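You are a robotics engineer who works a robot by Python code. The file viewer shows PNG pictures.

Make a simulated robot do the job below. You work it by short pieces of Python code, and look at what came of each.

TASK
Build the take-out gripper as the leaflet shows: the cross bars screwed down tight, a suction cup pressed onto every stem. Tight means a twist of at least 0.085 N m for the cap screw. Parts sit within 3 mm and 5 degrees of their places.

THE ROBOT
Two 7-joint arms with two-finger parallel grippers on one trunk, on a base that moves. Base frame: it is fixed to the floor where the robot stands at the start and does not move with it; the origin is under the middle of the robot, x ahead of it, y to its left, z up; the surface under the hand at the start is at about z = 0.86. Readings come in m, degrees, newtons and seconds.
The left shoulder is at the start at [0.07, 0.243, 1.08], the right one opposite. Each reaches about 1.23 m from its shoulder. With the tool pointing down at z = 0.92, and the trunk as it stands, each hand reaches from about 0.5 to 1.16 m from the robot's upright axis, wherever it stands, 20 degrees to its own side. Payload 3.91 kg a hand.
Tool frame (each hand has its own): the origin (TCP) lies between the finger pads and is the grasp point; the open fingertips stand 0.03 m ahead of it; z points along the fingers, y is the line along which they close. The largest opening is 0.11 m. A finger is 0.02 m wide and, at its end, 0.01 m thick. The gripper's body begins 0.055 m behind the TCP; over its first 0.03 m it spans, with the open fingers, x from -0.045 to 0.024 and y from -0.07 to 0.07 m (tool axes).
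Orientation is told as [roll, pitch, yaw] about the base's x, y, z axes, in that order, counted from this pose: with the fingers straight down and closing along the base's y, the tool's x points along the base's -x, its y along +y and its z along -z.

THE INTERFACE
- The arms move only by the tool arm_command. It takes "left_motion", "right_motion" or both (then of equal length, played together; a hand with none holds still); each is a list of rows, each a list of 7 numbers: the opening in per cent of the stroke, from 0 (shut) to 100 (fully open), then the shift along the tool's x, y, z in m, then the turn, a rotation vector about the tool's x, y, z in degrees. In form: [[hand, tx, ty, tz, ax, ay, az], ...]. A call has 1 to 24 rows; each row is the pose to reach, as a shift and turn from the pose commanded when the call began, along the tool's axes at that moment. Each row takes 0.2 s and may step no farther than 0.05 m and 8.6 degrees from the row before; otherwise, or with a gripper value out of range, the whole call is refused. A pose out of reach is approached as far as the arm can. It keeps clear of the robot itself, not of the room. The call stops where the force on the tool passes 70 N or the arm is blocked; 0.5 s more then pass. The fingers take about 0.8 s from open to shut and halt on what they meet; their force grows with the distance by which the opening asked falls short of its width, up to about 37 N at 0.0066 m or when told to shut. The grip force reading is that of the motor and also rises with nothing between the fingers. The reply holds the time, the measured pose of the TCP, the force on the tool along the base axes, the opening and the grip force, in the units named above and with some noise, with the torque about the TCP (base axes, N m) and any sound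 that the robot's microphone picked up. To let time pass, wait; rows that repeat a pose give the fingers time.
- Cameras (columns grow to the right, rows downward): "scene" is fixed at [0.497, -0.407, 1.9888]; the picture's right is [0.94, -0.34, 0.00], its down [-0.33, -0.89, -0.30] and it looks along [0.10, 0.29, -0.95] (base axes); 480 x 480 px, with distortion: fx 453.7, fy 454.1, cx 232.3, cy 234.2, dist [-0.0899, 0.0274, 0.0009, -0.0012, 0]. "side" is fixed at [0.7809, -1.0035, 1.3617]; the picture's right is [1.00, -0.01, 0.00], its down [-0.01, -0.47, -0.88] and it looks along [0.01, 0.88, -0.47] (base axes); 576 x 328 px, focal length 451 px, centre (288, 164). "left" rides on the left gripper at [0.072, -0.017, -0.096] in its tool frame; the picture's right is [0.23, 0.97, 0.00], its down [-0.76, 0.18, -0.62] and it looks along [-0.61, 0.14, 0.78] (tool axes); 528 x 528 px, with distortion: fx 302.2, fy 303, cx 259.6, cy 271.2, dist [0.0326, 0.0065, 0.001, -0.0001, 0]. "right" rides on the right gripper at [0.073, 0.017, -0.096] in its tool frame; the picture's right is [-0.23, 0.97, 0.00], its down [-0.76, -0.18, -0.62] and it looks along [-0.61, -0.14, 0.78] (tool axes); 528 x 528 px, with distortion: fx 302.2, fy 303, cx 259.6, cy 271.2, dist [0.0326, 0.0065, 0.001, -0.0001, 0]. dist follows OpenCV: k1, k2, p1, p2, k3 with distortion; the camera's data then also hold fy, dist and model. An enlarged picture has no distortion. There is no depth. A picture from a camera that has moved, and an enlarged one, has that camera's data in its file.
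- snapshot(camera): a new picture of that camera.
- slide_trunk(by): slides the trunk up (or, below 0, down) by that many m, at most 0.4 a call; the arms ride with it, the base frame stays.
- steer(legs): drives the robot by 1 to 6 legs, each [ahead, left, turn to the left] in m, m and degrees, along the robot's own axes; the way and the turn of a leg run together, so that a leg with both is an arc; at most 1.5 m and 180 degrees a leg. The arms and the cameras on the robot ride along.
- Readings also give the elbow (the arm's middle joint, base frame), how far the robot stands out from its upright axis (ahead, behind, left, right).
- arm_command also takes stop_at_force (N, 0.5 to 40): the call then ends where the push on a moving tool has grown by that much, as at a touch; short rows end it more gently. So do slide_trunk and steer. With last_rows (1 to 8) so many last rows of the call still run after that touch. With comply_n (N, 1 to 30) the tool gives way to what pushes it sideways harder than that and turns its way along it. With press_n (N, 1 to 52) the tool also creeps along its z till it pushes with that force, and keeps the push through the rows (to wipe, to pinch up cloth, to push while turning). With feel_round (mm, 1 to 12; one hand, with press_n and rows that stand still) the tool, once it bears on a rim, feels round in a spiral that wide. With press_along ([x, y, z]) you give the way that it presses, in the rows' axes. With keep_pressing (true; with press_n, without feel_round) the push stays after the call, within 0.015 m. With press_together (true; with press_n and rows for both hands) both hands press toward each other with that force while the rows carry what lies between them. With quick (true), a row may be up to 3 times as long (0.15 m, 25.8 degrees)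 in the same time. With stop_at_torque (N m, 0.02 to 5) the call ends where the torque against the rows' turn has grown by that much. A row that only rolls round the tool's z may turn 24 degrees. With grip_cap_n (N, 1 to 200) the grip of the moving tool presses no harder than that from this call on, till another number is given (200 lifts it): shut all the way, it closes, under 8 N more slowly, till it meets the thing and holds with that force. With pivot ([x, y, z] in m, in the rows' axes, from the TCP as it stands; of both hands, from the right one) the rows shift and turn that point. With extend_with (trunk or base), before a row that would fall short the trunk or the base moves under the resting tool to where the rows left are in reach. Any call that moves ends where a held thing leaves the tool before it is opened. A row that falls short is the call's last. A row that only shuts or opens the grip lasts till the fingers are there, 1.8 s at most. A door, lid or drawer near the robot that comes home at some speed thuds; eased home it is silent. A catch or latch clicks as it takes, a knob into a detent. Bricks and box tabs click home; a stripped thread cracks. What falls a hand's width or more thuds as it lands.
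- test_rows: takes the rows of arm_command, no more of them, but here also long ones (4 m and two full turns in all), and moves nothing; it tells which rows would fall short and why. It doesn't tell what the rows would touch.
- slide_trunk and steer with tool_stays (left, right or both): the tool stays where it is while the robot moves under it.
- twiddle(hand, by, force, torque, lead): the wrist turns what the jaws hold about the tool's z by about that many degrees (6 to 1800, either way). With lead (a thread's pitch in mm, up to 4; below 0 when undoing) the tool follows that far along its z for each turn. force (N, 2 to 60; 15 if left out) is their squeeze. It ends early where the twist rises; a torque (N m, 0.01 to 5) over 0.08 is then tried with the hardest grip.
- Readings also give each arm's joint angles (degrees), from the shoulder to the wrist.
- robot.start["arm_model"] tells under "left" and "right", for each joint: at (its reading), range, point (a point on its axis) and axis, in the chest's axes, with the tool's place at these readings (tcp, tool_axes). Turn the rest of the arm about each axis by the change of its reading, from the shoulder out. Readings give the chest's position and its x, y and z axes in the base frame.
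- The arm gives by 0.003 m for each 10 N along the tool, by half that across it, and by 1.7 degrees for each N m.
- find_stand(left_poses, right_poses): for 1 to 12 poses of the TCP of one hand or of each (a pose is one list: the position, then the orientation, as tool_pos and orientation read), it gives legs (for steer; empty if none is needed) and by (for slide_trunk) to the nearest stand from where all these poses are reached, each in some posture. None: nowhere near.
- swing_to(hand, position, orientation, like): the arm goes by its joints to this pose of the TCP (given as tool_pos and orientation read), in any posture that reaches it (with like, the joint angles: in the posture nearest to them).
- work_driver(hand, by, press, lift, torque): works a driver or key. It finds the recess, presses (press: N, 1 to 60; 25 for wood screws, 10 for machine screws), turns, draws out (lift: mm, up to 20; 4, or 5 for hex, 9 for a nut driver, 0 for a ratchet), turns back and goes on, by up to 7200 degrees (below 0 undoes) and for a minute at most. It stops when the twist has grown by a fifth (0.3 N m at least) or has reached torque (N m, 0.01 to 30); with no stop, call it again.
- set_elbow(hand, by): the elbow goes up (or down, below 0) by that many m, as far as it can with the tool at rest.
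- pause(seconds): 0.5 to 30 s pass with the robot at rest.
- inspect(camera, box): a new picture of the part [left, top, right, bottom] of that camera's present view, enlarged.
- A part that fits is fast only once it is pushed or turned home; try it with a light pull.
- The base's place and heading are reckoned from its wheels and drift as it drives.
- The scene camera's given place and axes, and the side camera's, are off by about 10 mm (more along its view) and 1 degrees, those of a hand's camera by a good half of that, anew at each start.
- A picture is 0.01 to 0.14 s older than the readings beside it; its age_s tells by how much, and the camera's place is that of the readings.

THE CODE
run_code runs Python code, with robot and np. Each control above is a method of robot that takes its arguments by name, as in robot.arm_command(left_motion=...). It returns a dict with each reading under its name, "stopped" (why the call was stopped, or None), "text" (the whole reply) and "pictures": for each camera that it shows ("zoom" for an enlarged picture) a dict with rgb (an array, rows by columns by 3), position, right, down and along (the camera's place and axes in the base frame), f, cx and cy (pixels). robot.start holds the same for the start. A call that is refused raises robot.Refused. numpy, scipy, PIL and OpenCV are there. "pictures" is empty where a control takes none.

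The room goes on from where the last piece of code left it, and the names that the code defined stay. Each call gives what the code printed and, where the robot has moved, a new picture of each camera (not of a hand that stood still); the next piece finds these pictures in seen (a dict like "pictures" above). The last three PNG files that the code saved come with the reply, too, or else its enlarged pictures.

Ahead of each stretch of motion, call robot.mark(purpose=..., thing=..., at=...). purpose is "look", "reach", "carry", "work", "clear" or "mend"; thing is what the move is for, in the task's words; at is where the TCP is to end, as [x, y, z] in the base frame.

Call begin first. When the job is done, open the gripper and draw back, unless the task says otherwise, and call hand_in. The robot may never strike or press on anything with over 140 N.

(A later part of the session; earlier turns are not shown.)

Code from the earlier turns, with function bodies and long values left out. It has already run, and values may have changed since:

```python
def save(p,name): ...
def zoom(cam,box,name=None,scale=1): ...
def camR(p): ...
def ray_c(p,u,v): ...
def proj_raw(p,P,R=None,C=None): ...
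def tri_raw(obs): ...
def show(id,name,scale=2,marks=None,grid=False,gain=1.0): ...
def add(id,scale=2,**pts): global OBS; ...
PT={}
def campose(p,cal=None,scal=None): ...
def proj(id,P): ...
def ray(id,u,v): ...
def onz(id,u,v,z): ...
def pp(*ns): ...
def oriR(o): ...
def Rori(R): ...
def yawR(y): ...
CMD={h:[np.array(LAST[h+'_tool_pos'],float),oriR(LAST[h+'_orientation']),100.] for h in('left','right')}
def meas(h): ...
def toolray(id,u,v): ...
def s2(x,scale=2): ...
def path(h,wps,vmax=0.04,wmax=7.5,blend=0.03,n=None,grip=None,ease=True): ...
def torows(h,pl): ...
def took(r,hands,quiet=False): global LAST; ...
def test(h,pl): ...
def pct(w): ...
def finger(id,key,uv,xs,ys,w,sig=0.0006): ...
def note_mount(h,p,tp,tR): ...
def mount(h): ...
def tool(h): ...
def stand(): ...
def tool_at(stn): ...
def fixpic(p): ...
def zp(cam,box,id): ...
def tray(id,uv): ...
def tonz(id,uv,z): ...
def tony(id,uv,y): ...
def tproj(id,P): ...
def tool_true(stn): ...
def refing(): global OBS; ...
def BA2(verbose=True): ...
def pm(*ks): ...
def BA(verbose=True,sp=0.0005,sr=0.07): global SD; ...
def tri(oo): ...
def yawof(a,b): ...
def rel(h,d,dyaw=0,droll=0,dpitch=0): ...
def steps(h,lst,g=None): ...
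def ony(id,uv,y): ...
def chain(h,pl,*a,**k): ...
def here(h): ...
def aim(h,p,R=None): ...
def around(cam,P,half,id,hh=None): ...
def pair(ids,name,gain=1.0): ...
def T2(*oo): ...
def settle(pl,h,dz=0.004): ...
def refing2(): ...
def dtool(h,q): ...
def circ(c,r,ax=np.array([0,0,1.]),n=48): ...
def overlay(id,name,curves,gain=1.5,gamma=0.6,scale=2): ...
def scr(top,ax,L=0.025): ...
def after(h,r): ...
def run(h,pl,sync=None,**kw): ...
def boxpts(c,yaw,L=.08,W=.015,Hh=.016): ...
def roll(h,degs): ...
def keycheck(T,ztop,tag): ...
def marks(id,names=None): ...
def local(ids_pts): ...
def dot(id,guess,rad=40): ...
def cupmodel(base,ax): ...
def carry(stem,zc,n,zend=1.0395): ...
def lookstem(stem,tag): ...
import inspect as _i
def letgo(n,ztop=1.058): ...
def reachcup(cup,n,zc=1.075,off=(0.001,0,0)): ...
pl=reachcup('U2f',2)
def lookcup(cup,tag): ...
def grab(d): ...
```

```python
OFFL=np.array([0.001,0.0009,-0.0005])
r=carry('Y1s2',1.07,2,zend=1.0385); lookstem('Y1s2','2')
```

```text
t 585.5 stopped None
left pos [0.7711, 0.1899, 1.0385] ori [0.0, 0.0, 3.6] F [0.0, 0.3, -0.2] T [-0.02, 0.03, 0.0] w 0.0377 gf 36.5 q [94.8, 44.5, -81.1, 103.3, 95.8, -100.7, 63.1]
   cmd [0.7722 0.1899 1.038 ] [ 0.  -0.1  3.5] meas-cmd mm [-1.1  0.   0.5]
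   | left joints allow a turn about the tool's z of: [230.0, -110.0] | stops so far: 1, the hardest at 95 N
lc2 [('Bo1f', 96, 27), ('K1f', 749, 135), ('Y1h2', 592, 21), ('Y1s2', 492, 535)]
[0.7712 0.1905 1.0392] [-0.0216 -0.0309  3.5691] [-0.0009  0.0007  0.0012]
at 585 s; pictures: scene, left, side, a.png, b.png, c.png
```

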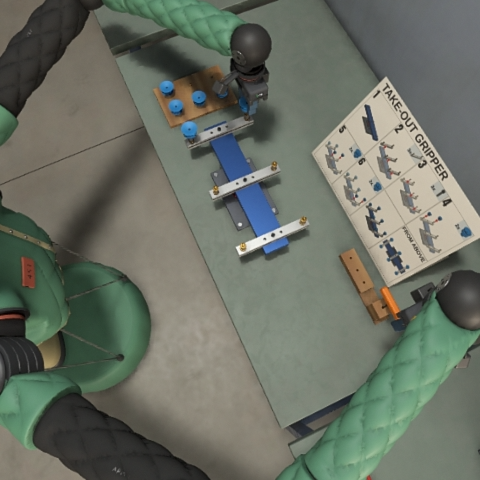

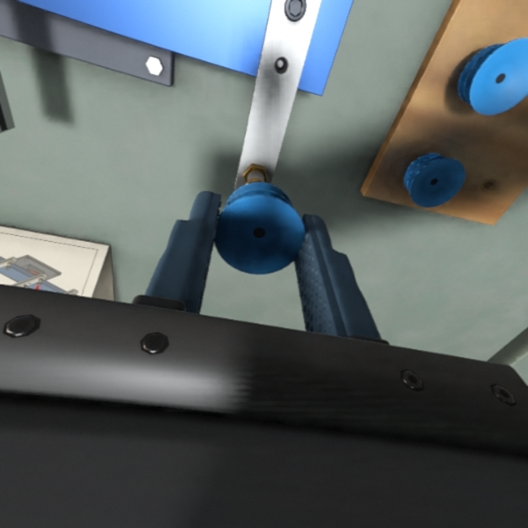

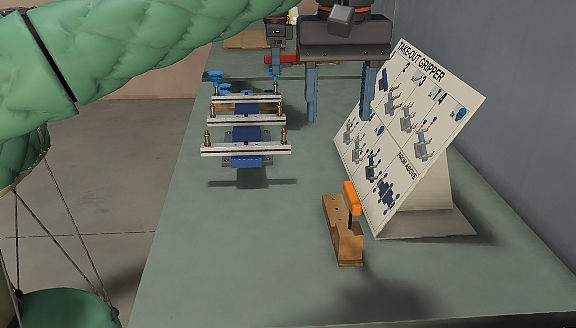

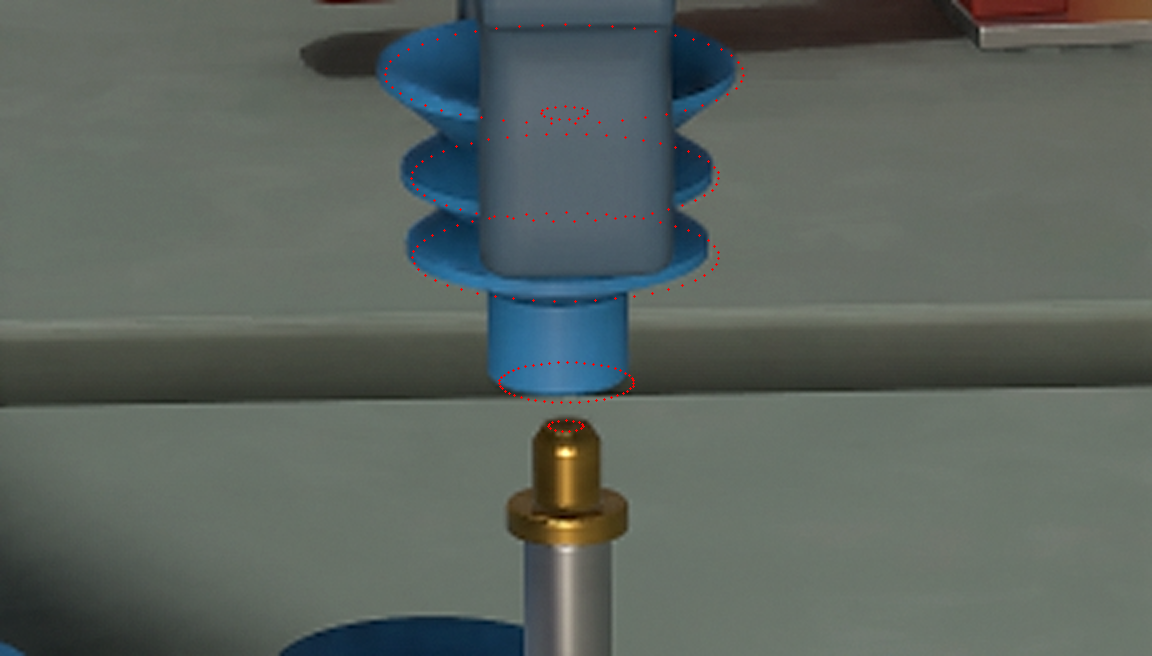

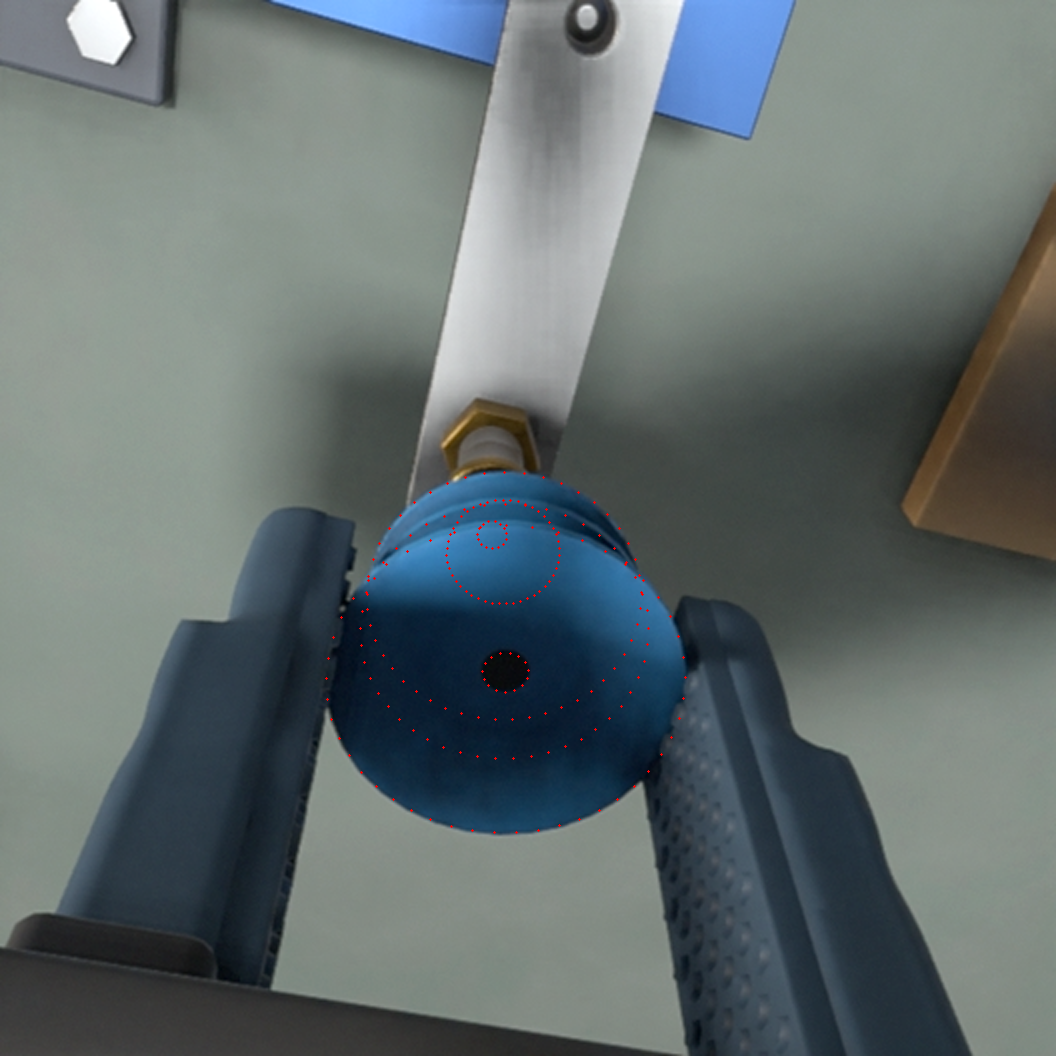

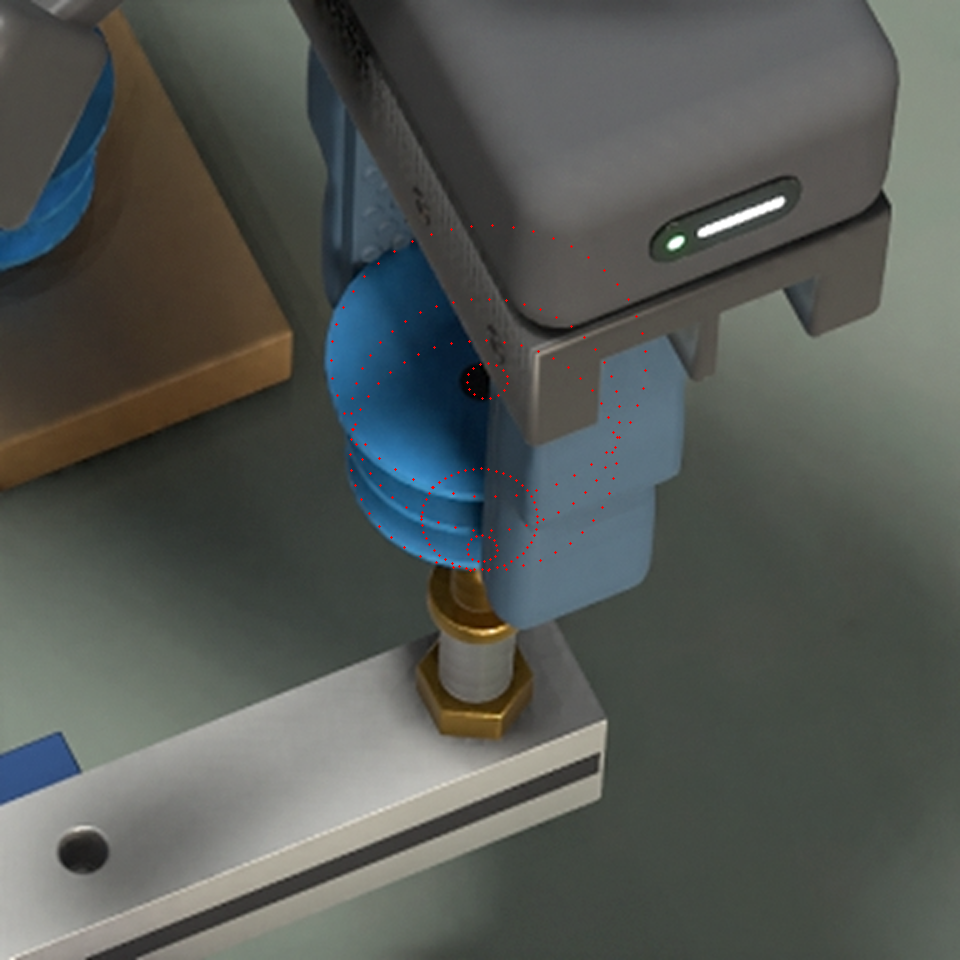

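```python
def presson(stem,n,d,zlow=1.0175):
    T=PT[stem]; z0=CMD['left'][0][2]
    robot.mark(purpose='work',thing='press suction cup (%d of 6) onto its stem'%n,at=[float(T[0]),float(T[1]),1.026])
    D=z0-zlow; zs=[0.001,0.0025]+list(np.linspace(0.0025,D,9)[1:])
    lst=[[d[0],d[1],-z] for z in zs]; lst+=[lst[-1]]
    r=run('left',steps('left',lst),stop_at_force=27); stand(); return r
r=presson('Y1s2',2,(0.0006,-0.0008)); lookstem('Y1s2','2p')
```

```text
t 587.9 stopped None
left pos [0.7725, 0.1888, 1.0246] ori [-0.4, -0.2, 3.5] F [0.1, -3.8, 17.2] T [-0.12, 0.09, 0.01] w 0.0377 gf 36.8 q [93.6, 44.5, -81.2, 103.3, 94.8, -99.7, 62.9]
   cmd [0.7728 0.1891 1.0175] [ 0.  -0.1  3.5] meas-cmd mm [-0.3 -0.3  7.1]
   | left joints allow a turn about the tool's z of: [230.0, -110.0] | heard: snap | stops so far: 1, the hardest at 95 N
lc2p [('Bo1f', 89, 33), ('K1f', 782, 150), ('Y1h2', 617, 30), ('Y1s2', 507, 582)]
[0.7718 0.189  1.0248] [-0.3762 -0.198   3.4865] [-0.0009 -0.0001  0.0073]
at 588 s; pictures: scene, left, side, a.png, b.png, c.png
```

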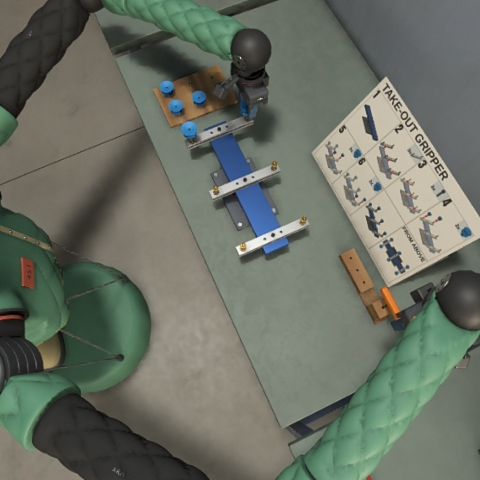

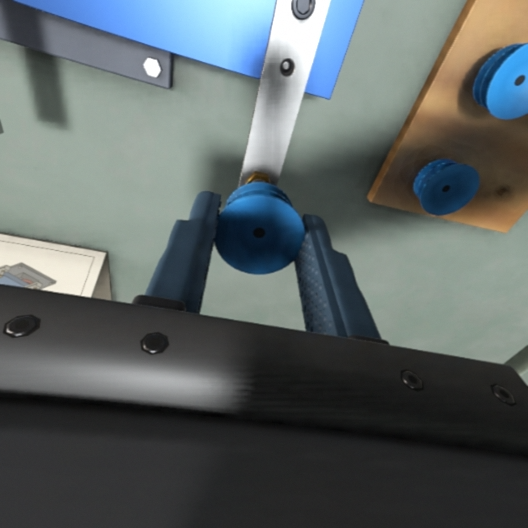

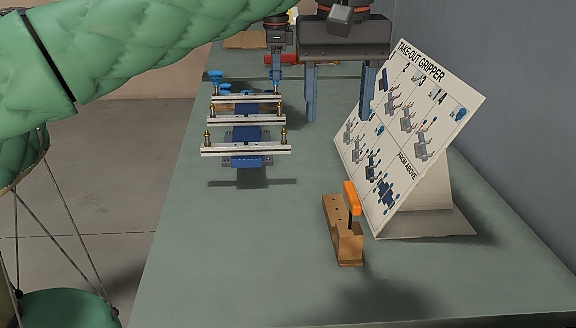

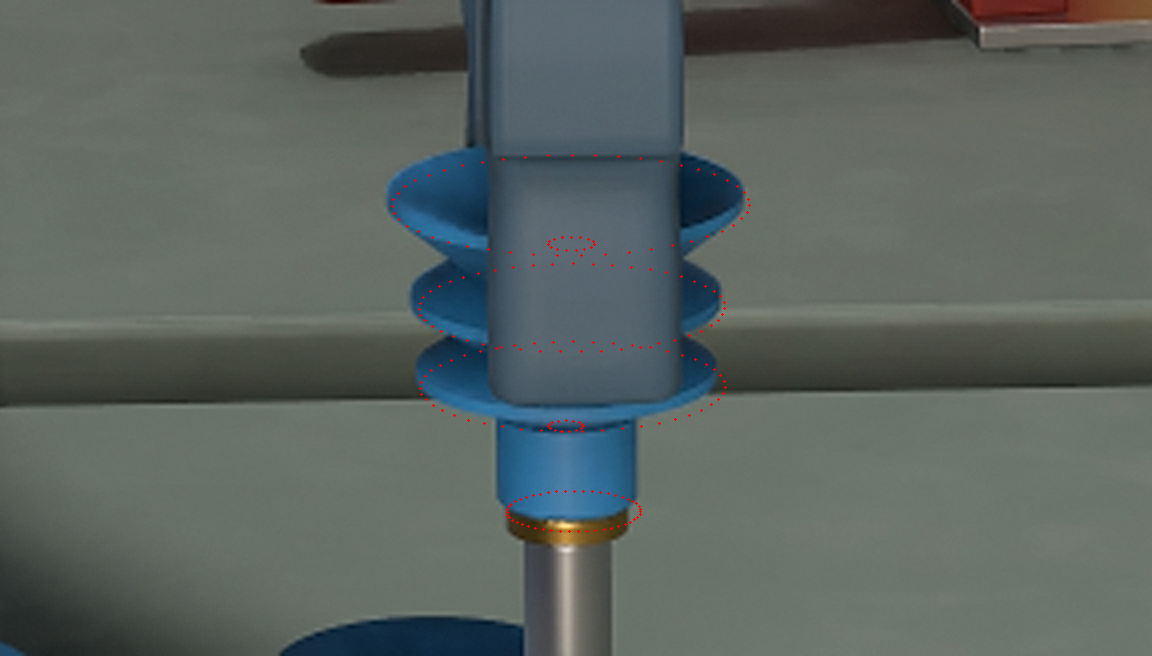

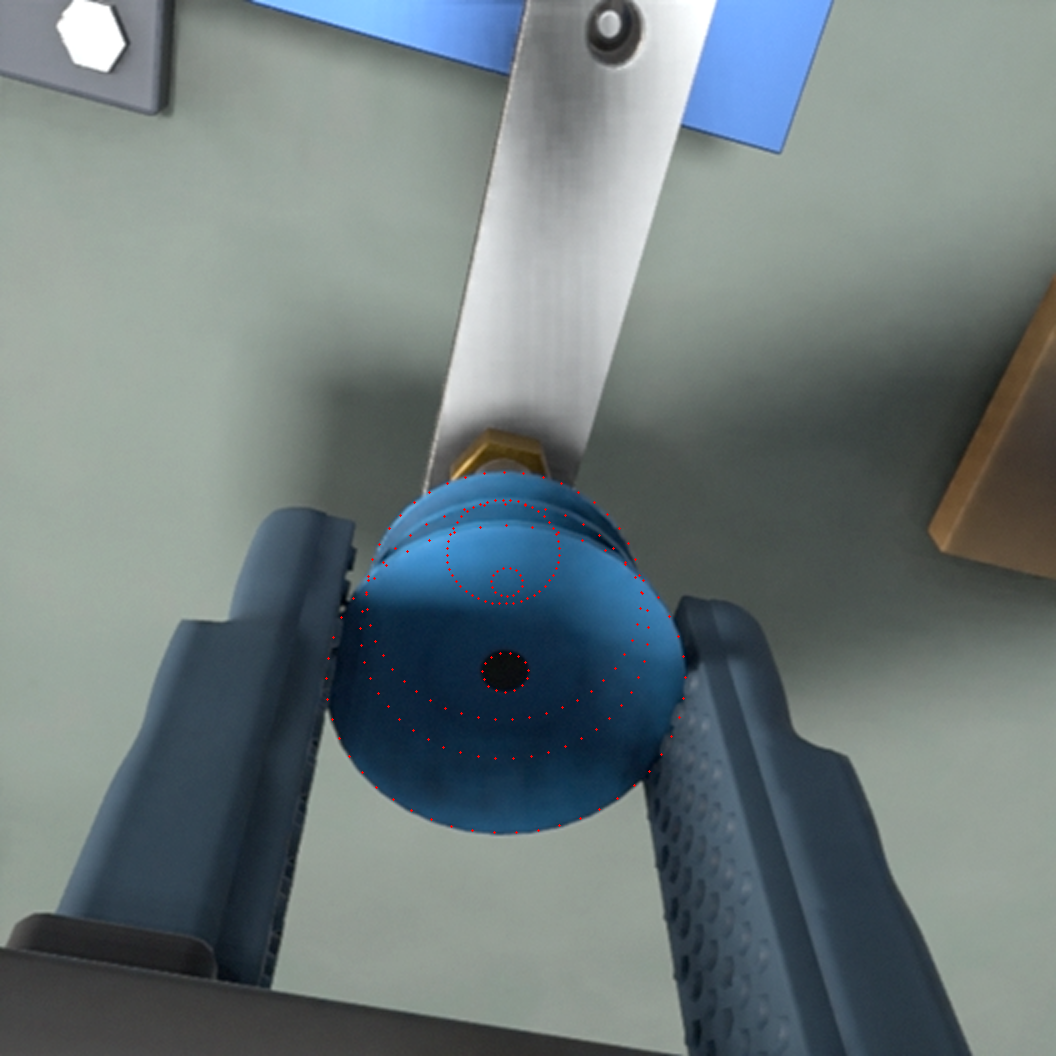

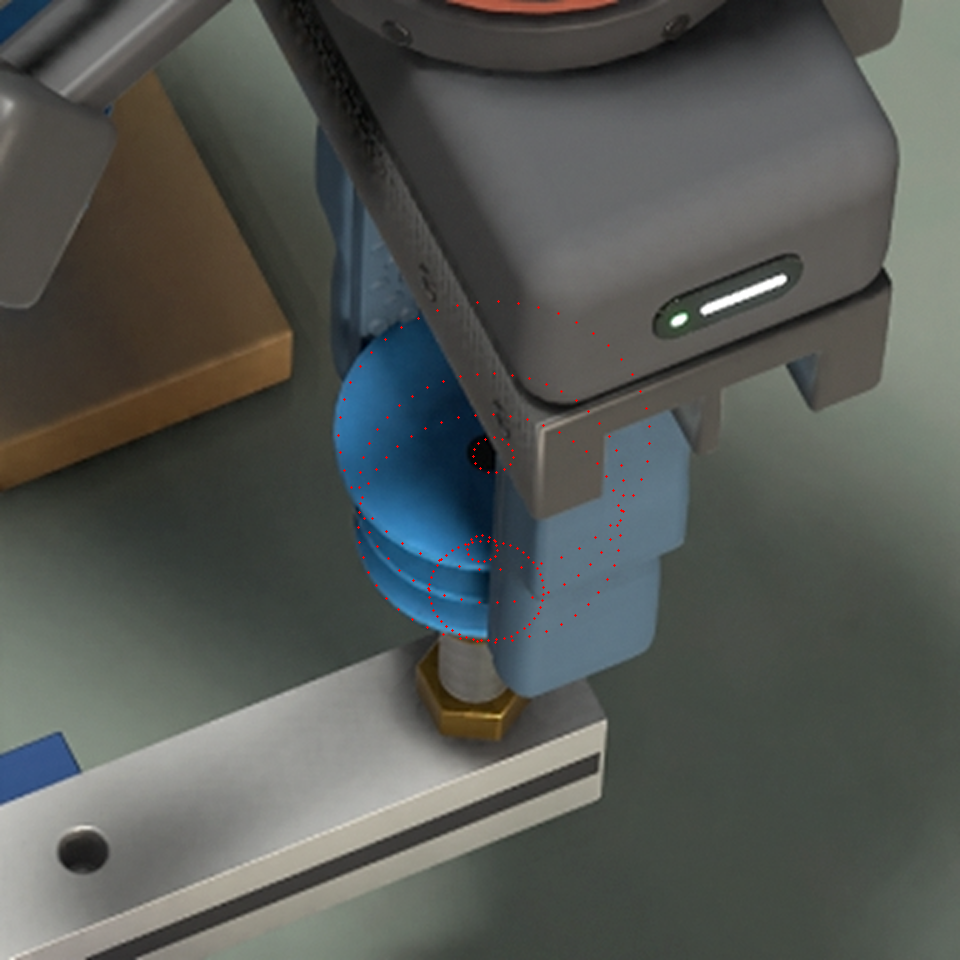

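```python
def letgo(n,zs,ztop=1.058):
    c=CMD['left'][0].copy()
    robot.mark(purpose='clear',thing='suction cup (%d of 6)'%n,at=[float(c[0]),float(c[1]),ztop])
    dz=zs-c[2]
    pl=steps('left',[[0,0,dz]])+steps('left',[[0,0,dz]],g=pct(0.052))
    pl=chain('left',pl,[([c[0],c[1],ztop],None)],vmax=0.03,n=3)
    return run('left',pl)
r=letgo(2,1.024)
pl=reachcup('U1f',3,off=(0.001,-0.0012,0))
print(np.round([p[0] for p in pl],3))
r=run('left',pl); stand(); dd=lookcup('U1f','3')
```

```text
t 589.5 stopped None
left pos [0.7713, 0.1887, 1.0597] ori [-0.3, -0.1, 3.5] F [0.0, 0.1, 0.8] T [0.02, 0.03, 0.0] w 0.0518 gf 0.1 q [96.3, 44.1, -80.9, 102.6, 97.1, -101.6, 63.0]
   cmd [0.7728 0.1891 1.058 ] [ 0.  -0.1  3.5] meas-cmd mm [-1.5 -0.4  1.7]
   | left joints allow a turn about the tool's z of: [230.0, -110.0] | stops so far: 1, the hardest at 95 N
[[0.771 0.203 1.064]
 [0.767 0.231 1.073]
 [0.762 0.267 1.075]
 [0.757 0.303 1.07 ]
 [0.754 0.326 1.042]
 [0.753 0.331 1.005]
 [0.753 0.331 0.968]
 [0.753 0.331 0.944]
 [0.753 0.331 0.932]
 [0.753 0.331 0.924]
 [0.753 0.331 0.92 ]]
t 592.6 stopped None
left pos [0.7524, 0.3326, 0.9212] ori [-0.3, -0.1, 3.5] F [0.3, -0.4, -0.3] T [-0.01, 0.02, -0.02] w 0.0518 gf 0.0 q [87.8, 58.4, -84.6, 107.2, 89.7, -93.2, 52.2]
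   cmd [0.7531 0.3313 0.9205] [ 0.  -0.1  3.5] meas-cmd mm [-0.7  1.3  0.7]
   | left joints allow a turn about the tool's z of: [220.0, -120.0] | stops so far: 1, the hardest at 95 N
dot [496.9456 673.7785] cup [0.7525 0.3325 0.9018] tool [0.7523 0.3335 0.9213] [-0.2419 -0.09    3.498 ] cup-tool mm [ 0.2 -0.9 -0. ]
lu3 [('U1f', 498, 671), ('U2f', 1051, 786)]
at 593 s; pictures: scene, left, side, b.png
```

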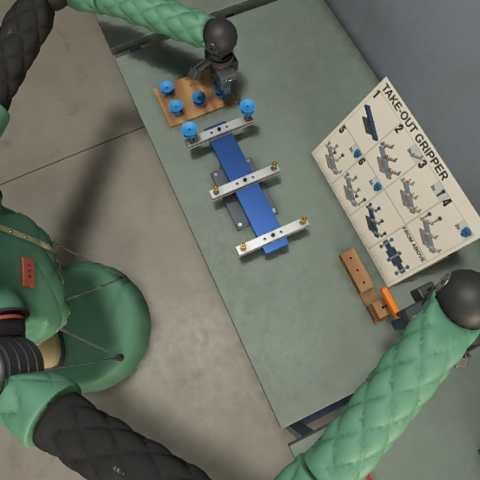

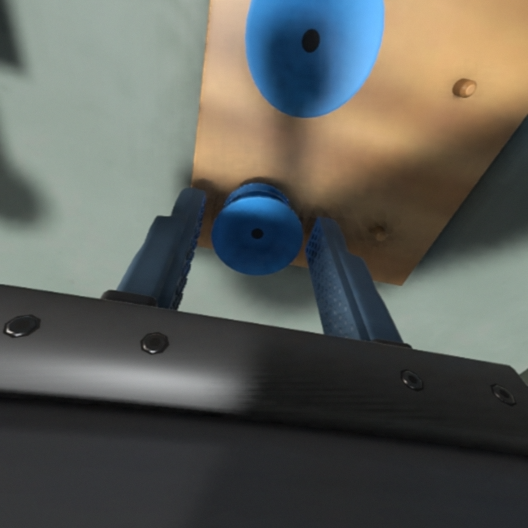

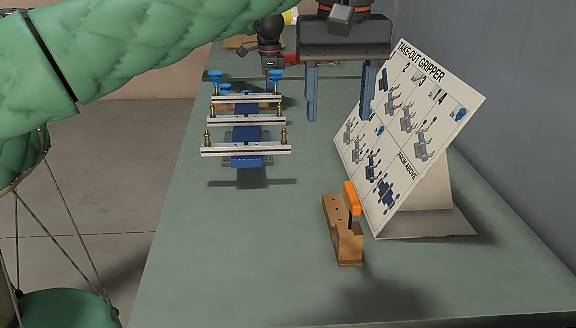

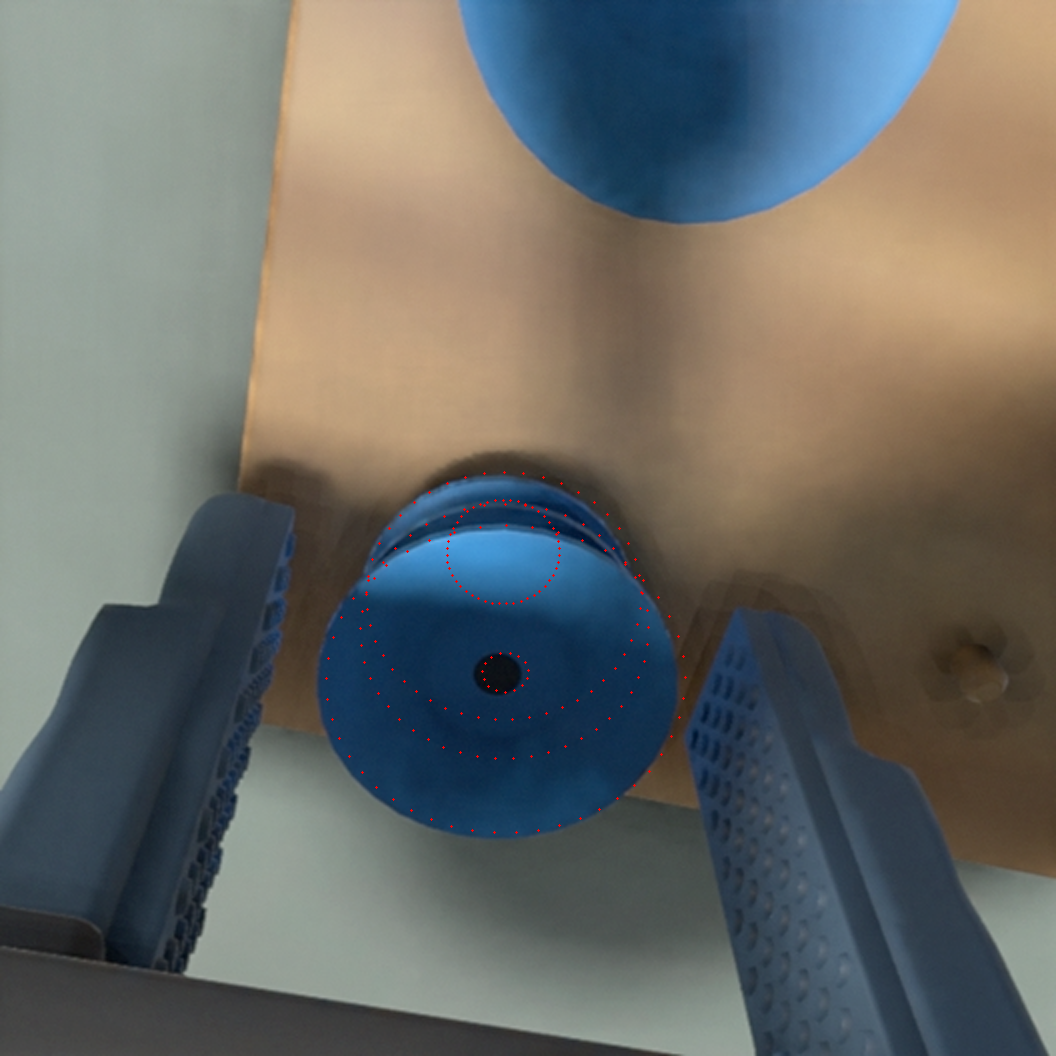

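```python
r=run('left',steps('left',[[0,0,0]],g=0)); stand(); dd=lookcup('U1f','3g')
assert 0.036<r['left_width']<0.040 and np.abs(dd).max()<0.0015
OFFL=np.array([0.0014,0.0,-0.0005])
r=carry('Y2s2',1.085,3,zend=1.0385); lookstem('Y2s2','3')
```

```text
t 593.6 stopped None
left pos [0.7527, 0.3321, 0.9206] ori [0.2, -0.2, 3.5] F [1.3, -0.8, 0.7] T [0.0, -0.01, -0.02] w 0.038 gf 36.7 q [87.8, 58.2, -84.6, 107.2, 89.3, -93.5, 52.4]
   cmd [0.7531 0.3313 0.9205] [ 0.  -0.1  3.5] meas-cmd mm [-0.4  0.8  0.1]
   | left joints allow a turn about the tool's z of: [220.0, -120.0] | stops so far: 1, the hardest at 95 N
dot [504.5162 673.0067] cup [0.7525 0.3326 0.9018] tool [0.7527 0.3327 0.9211] [ 0.2212 -0.1537  3.4656] cup-tool mm [-0.3 -0.2 -0. ]
lu3g [('U1f', 505, 670), ('U2f', 1056, 782)]
t 598.2 stopped None
left pos [0.7837, 0.0286, 1.0372] ori [0.3, -0.1, 3.5] F [0.2, 0.2, 0.3] T [-0.04, -0.01, 0.01] w 0.038 gf 36.9 q [95.4, 29.3, -82.4, 97.2, 95.4, -99.5, 72.1]
   cmd [0.7826 0.0285 1.038 ] [ 0.  -0.1  3.5] meas-cmd mm [ 1.1  0.1 -0.8]
   | left joints allow a turn about the tool's z of: [240.0, -100.0] | stops so far: 1, the hardest at 95 N
lc3 [('Bo1f', 910, 241), ('Bo3f', 112, 17), ('Y2h2', 604, 4), ('Y2s2', 502, 525)]
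[0.7835 0.029  1.038 ] [ 0.2799 -0.1394  3.5137] [0.0009 0.0005 0.    ]
at 598 s; pictures: scene, left, side, a.png, b.png, c.png
```

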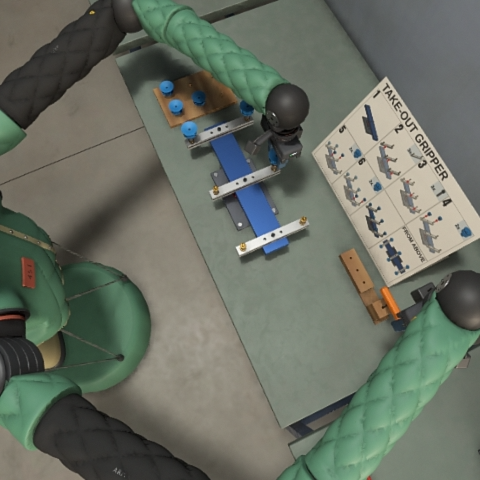

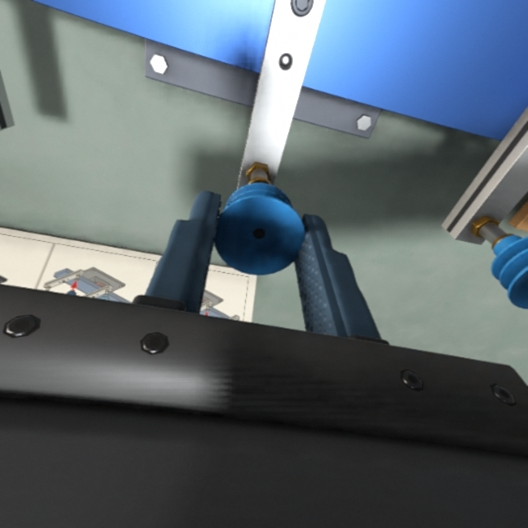

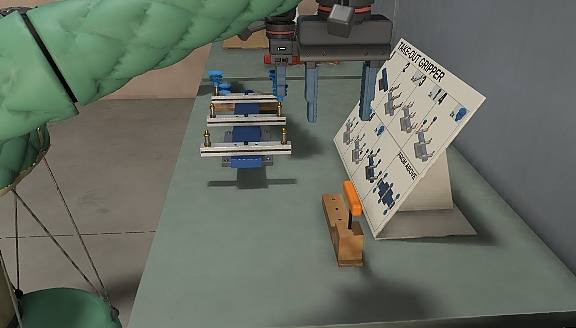

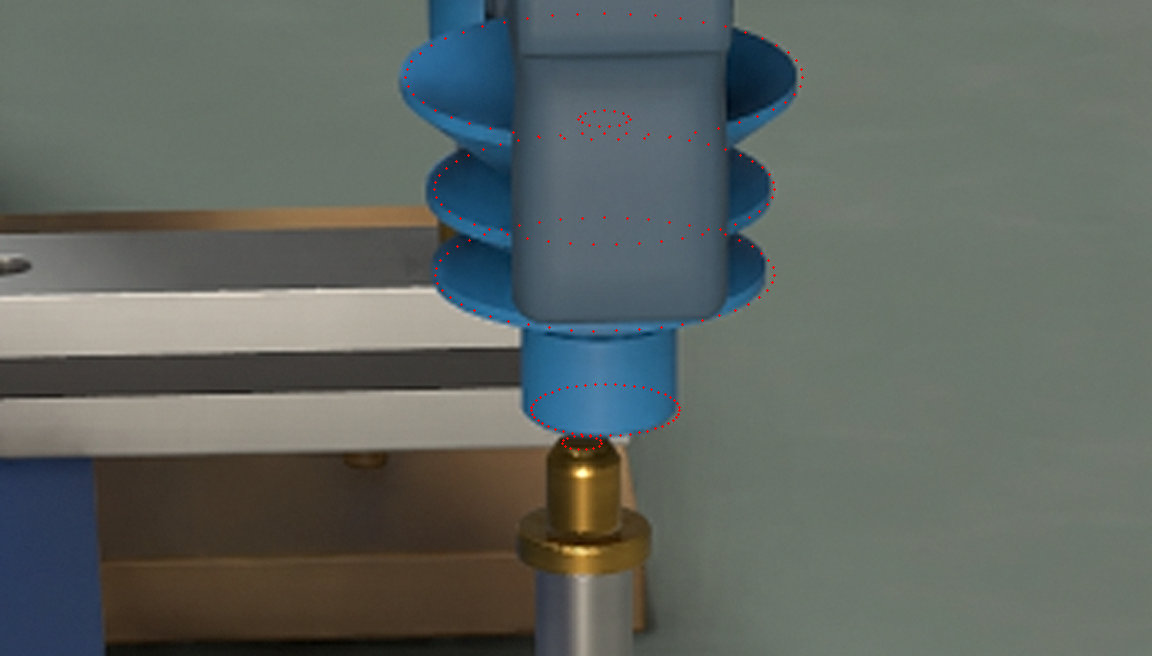

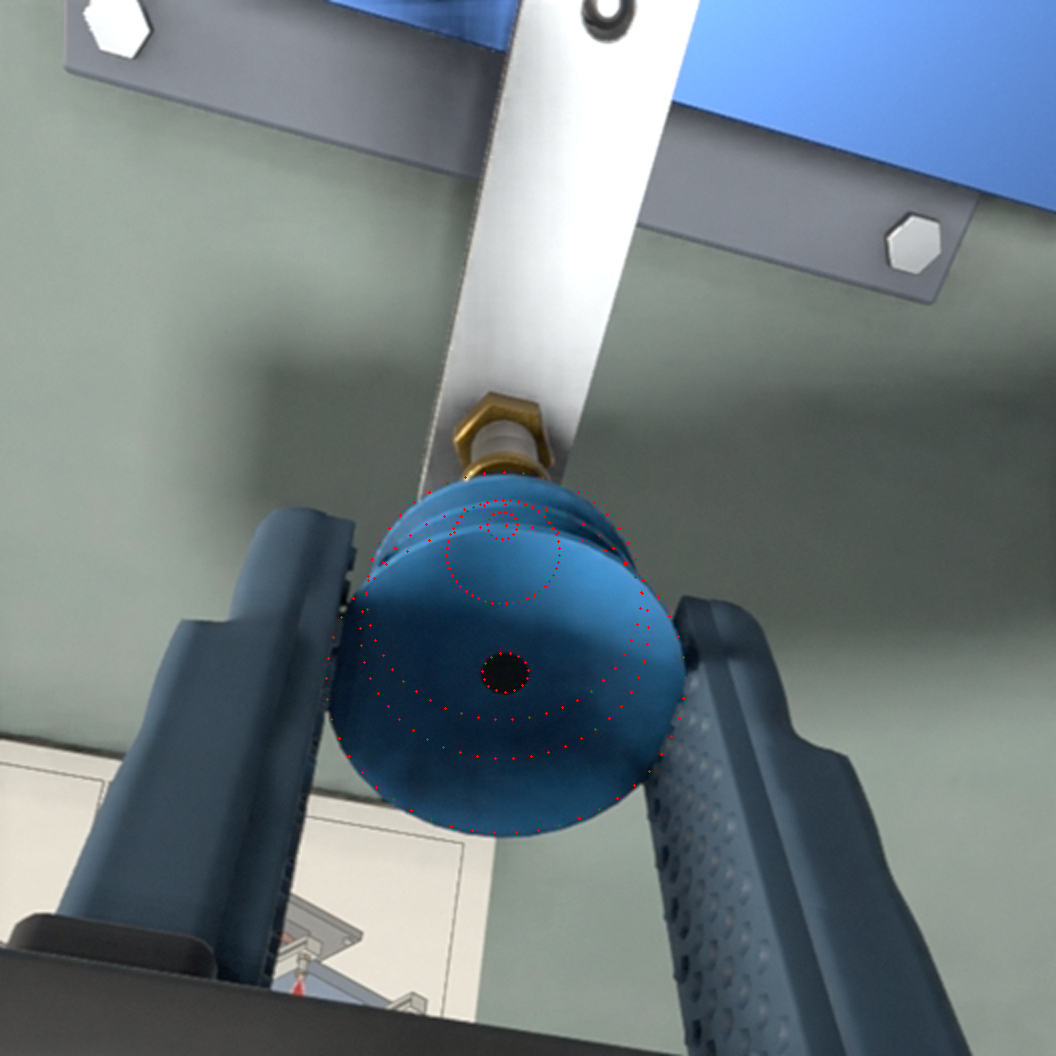

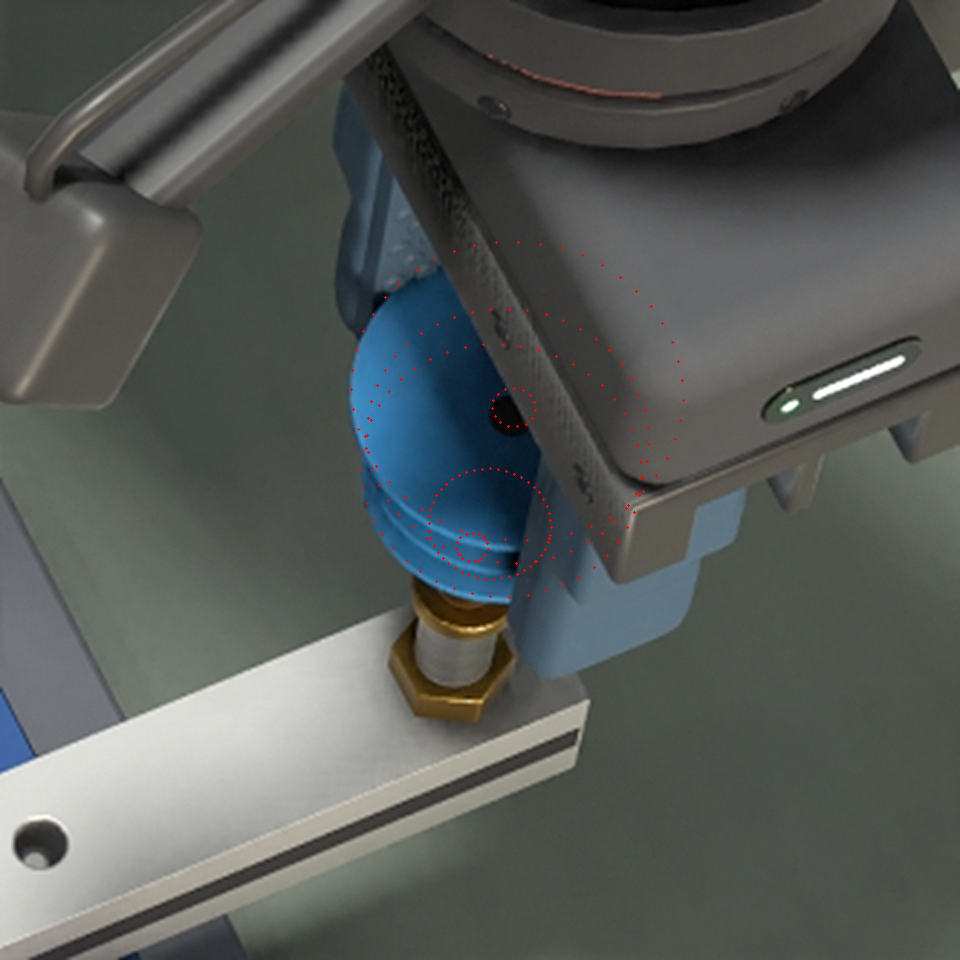

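```python
r=presson('Y2s2',3,(-0.0011,0.0)); lookstem('Y2s2','3p')
```

```text
t 600.6 stopped None
left pos [0.781, 0.0279, 1.0256] ori [-0.2, -0.1, 3.4] F [2.2, -2.5, 14.6] T [-0.08, 0.02, 0.01] w 0.038 gf 37.5 q [94.4, 29.6, -82.4, 97.7, 94.6, -98.6, 72.2]
   cmd [0.7815 0.0285 1.0175] [ 0.  -0.1  3.5] meas-cmd mm [-0.5 -0.6  8.1]
   | left joints allow a turn about the tool's z of: [240.0, -100.0] | heard: snap | stops so far: 1, the hardest at 95 N
lc3p [('Bo1f', 928, 274), ('Bo3f', 103, 46), ('Y2h2', 610, 41), ('Y2s2', 502, 587)]
[0.7806 0.0287 1.0256] [-0.1878 -0.1015  3.4341] [-0.0008  0.0002  0.0081]
at 601 s; pictures: scene, left, side, a.png, b.png, c.png
```

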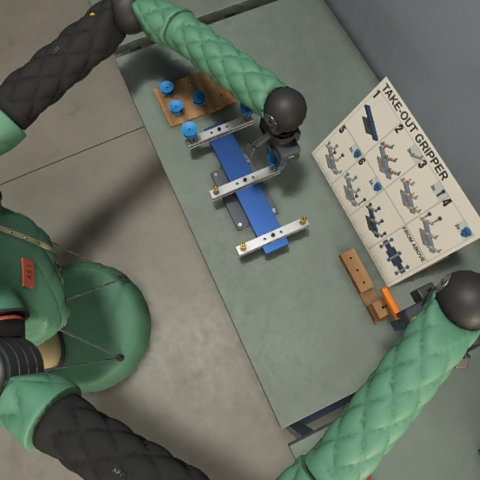

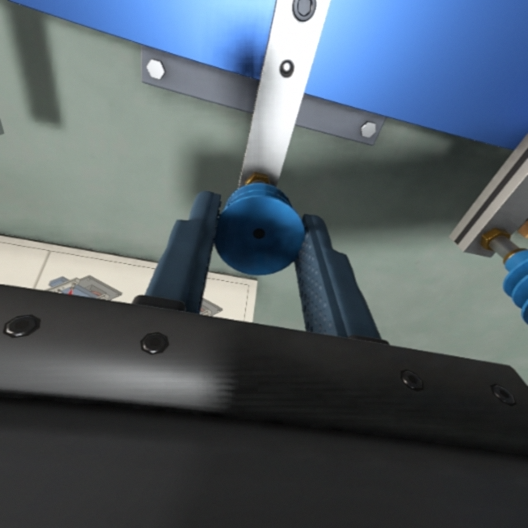

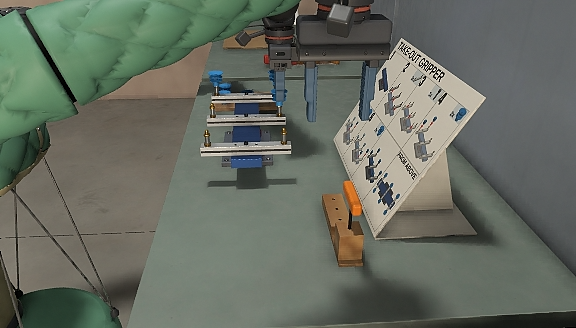

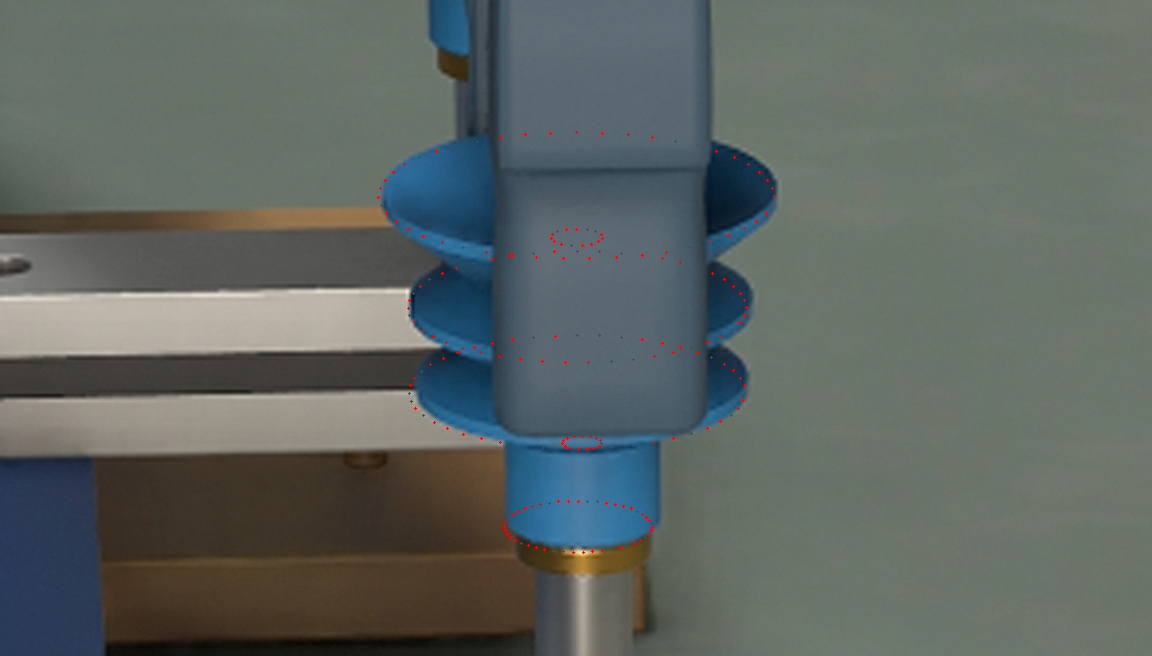

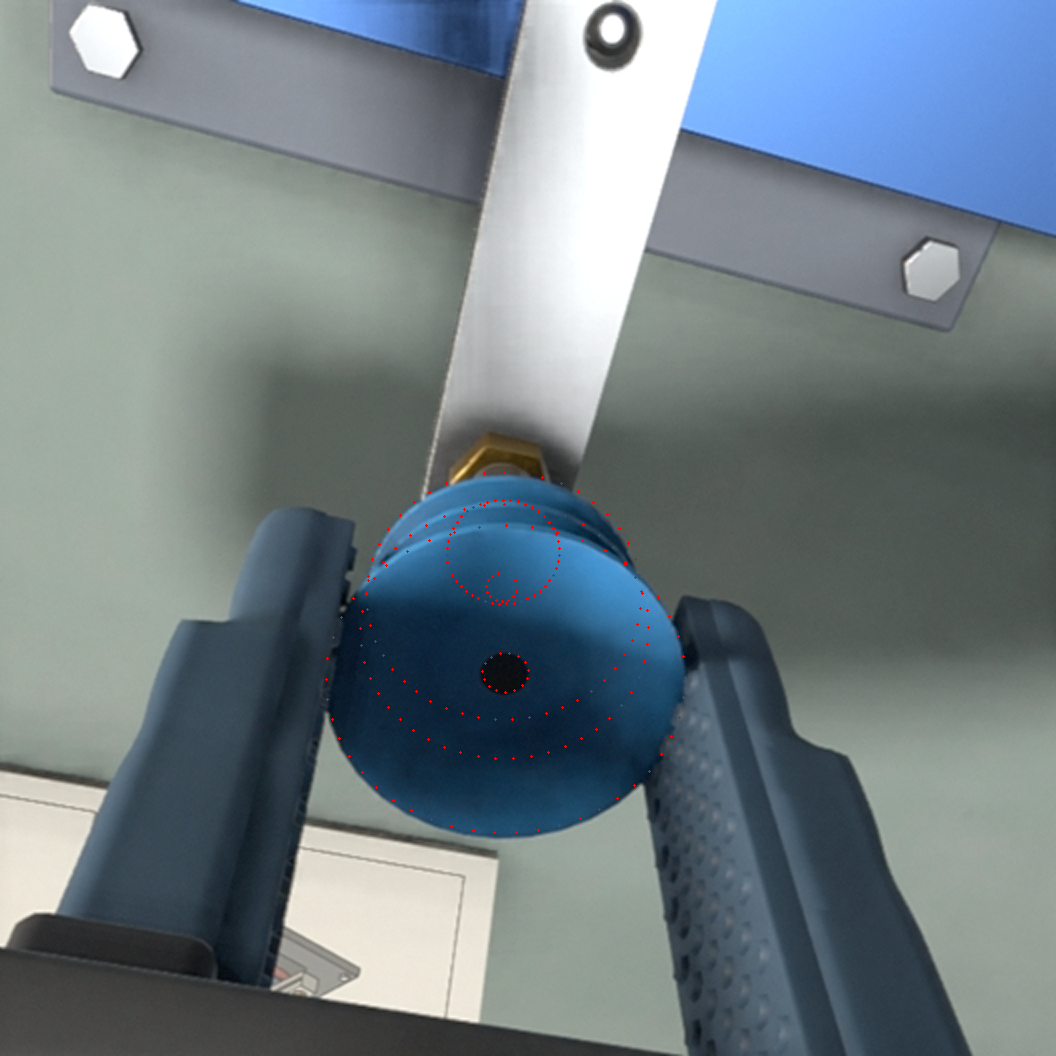

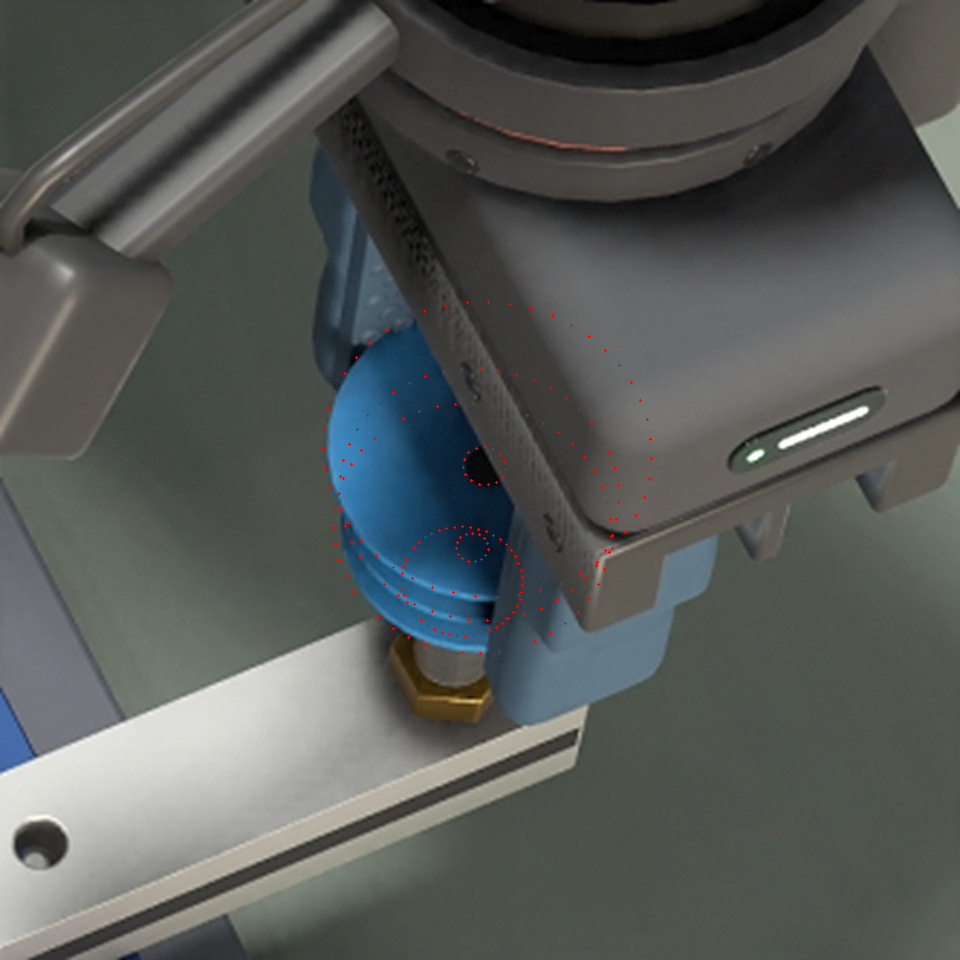

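```python
r=letgo(3,1.0245)
pl=reachcup('U2n',4,off=(0.001,-0.0015,0))
print(np.round([p[0] for p in pl],3))
r=run('left',pl); stand(); dd=lookcup('U2n','4')
```

```text
t 602.3 stopped None
left pos [0.7809, 0.0297, 1.0588] ori [-0.2, 0.0, 3.4] F [-0.2, -0.1, 0.1] T [-0.01, -0.02, 0.0] w 0.0521 gf 0.0 q [96.9, 29.3, -81.8, 96.8, 96.9, -100.3, 72.0]
   cmd [0.7815 0.0285 1.058 ] [ 0.  -0.1  3.5] meas-cmd mm [-0.6  1.2  0.8]
   | left joints allow a turn about the tool's z of: [240.0, -100.0] | stops so far: 1, the hardest at 95 N
[[0.776 0.041 1.064]
 [0.764 0.066 1.073]
 [0.748 0.099 1.075]
 [0.732 0.132 1.075]
 [0.717 0.165 1.075]
 [0.701 0.199 1.075]
 [0.685 0.232 1.075]
 [0.669 0.265 1.075]
 [0.653 0.298 1.075]
 [0.638 0.332 1.075]
 [0.622 0.364 1.066]
 [0.612 0.386 1.04 ]
 [0.609 0.392 1.004]
 [0.609 0.392 0.967]
 [0.609 0.392 0.944]
 [0.609 0.392 0.932]
 [0.609 0.392 0.924]
 [0.609 0.392 0.92 ]]
t 606.9 stopped None
left pos [0.6063, 0.3911, 0.921] ori [-0.3, -0.1, 3.4] F [0.1, -1.3, -0.2] T [0.02, 0.02, 0.01] w 0.0521 gf 0.1 q [83.8, 74.2, -81.3, 124.9, 89.8, -92.7, 54.1]
   cmd [0.6089 0.3922 0.9205] [ 0.  -0.1  3.5] meas-cmd mm [-2.6 -1.1  0.5]
   | left joints allow a turn about the tool's z of: [220.0, -110.0] | stops so far: 1, the hardest at 95 N
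dot [514.7466 682.8914] cup [0.6072 0.3932 0.9018] tool [0.6064 0.3918 0.9213] [-0.2168 -0.1322  3.469 ] cup-tool mm [ 0.8  1.4 -0. ]
lu4 [('U2n', 518, 689)]
at 607 s; pictures: scene, left, side, b.png
```

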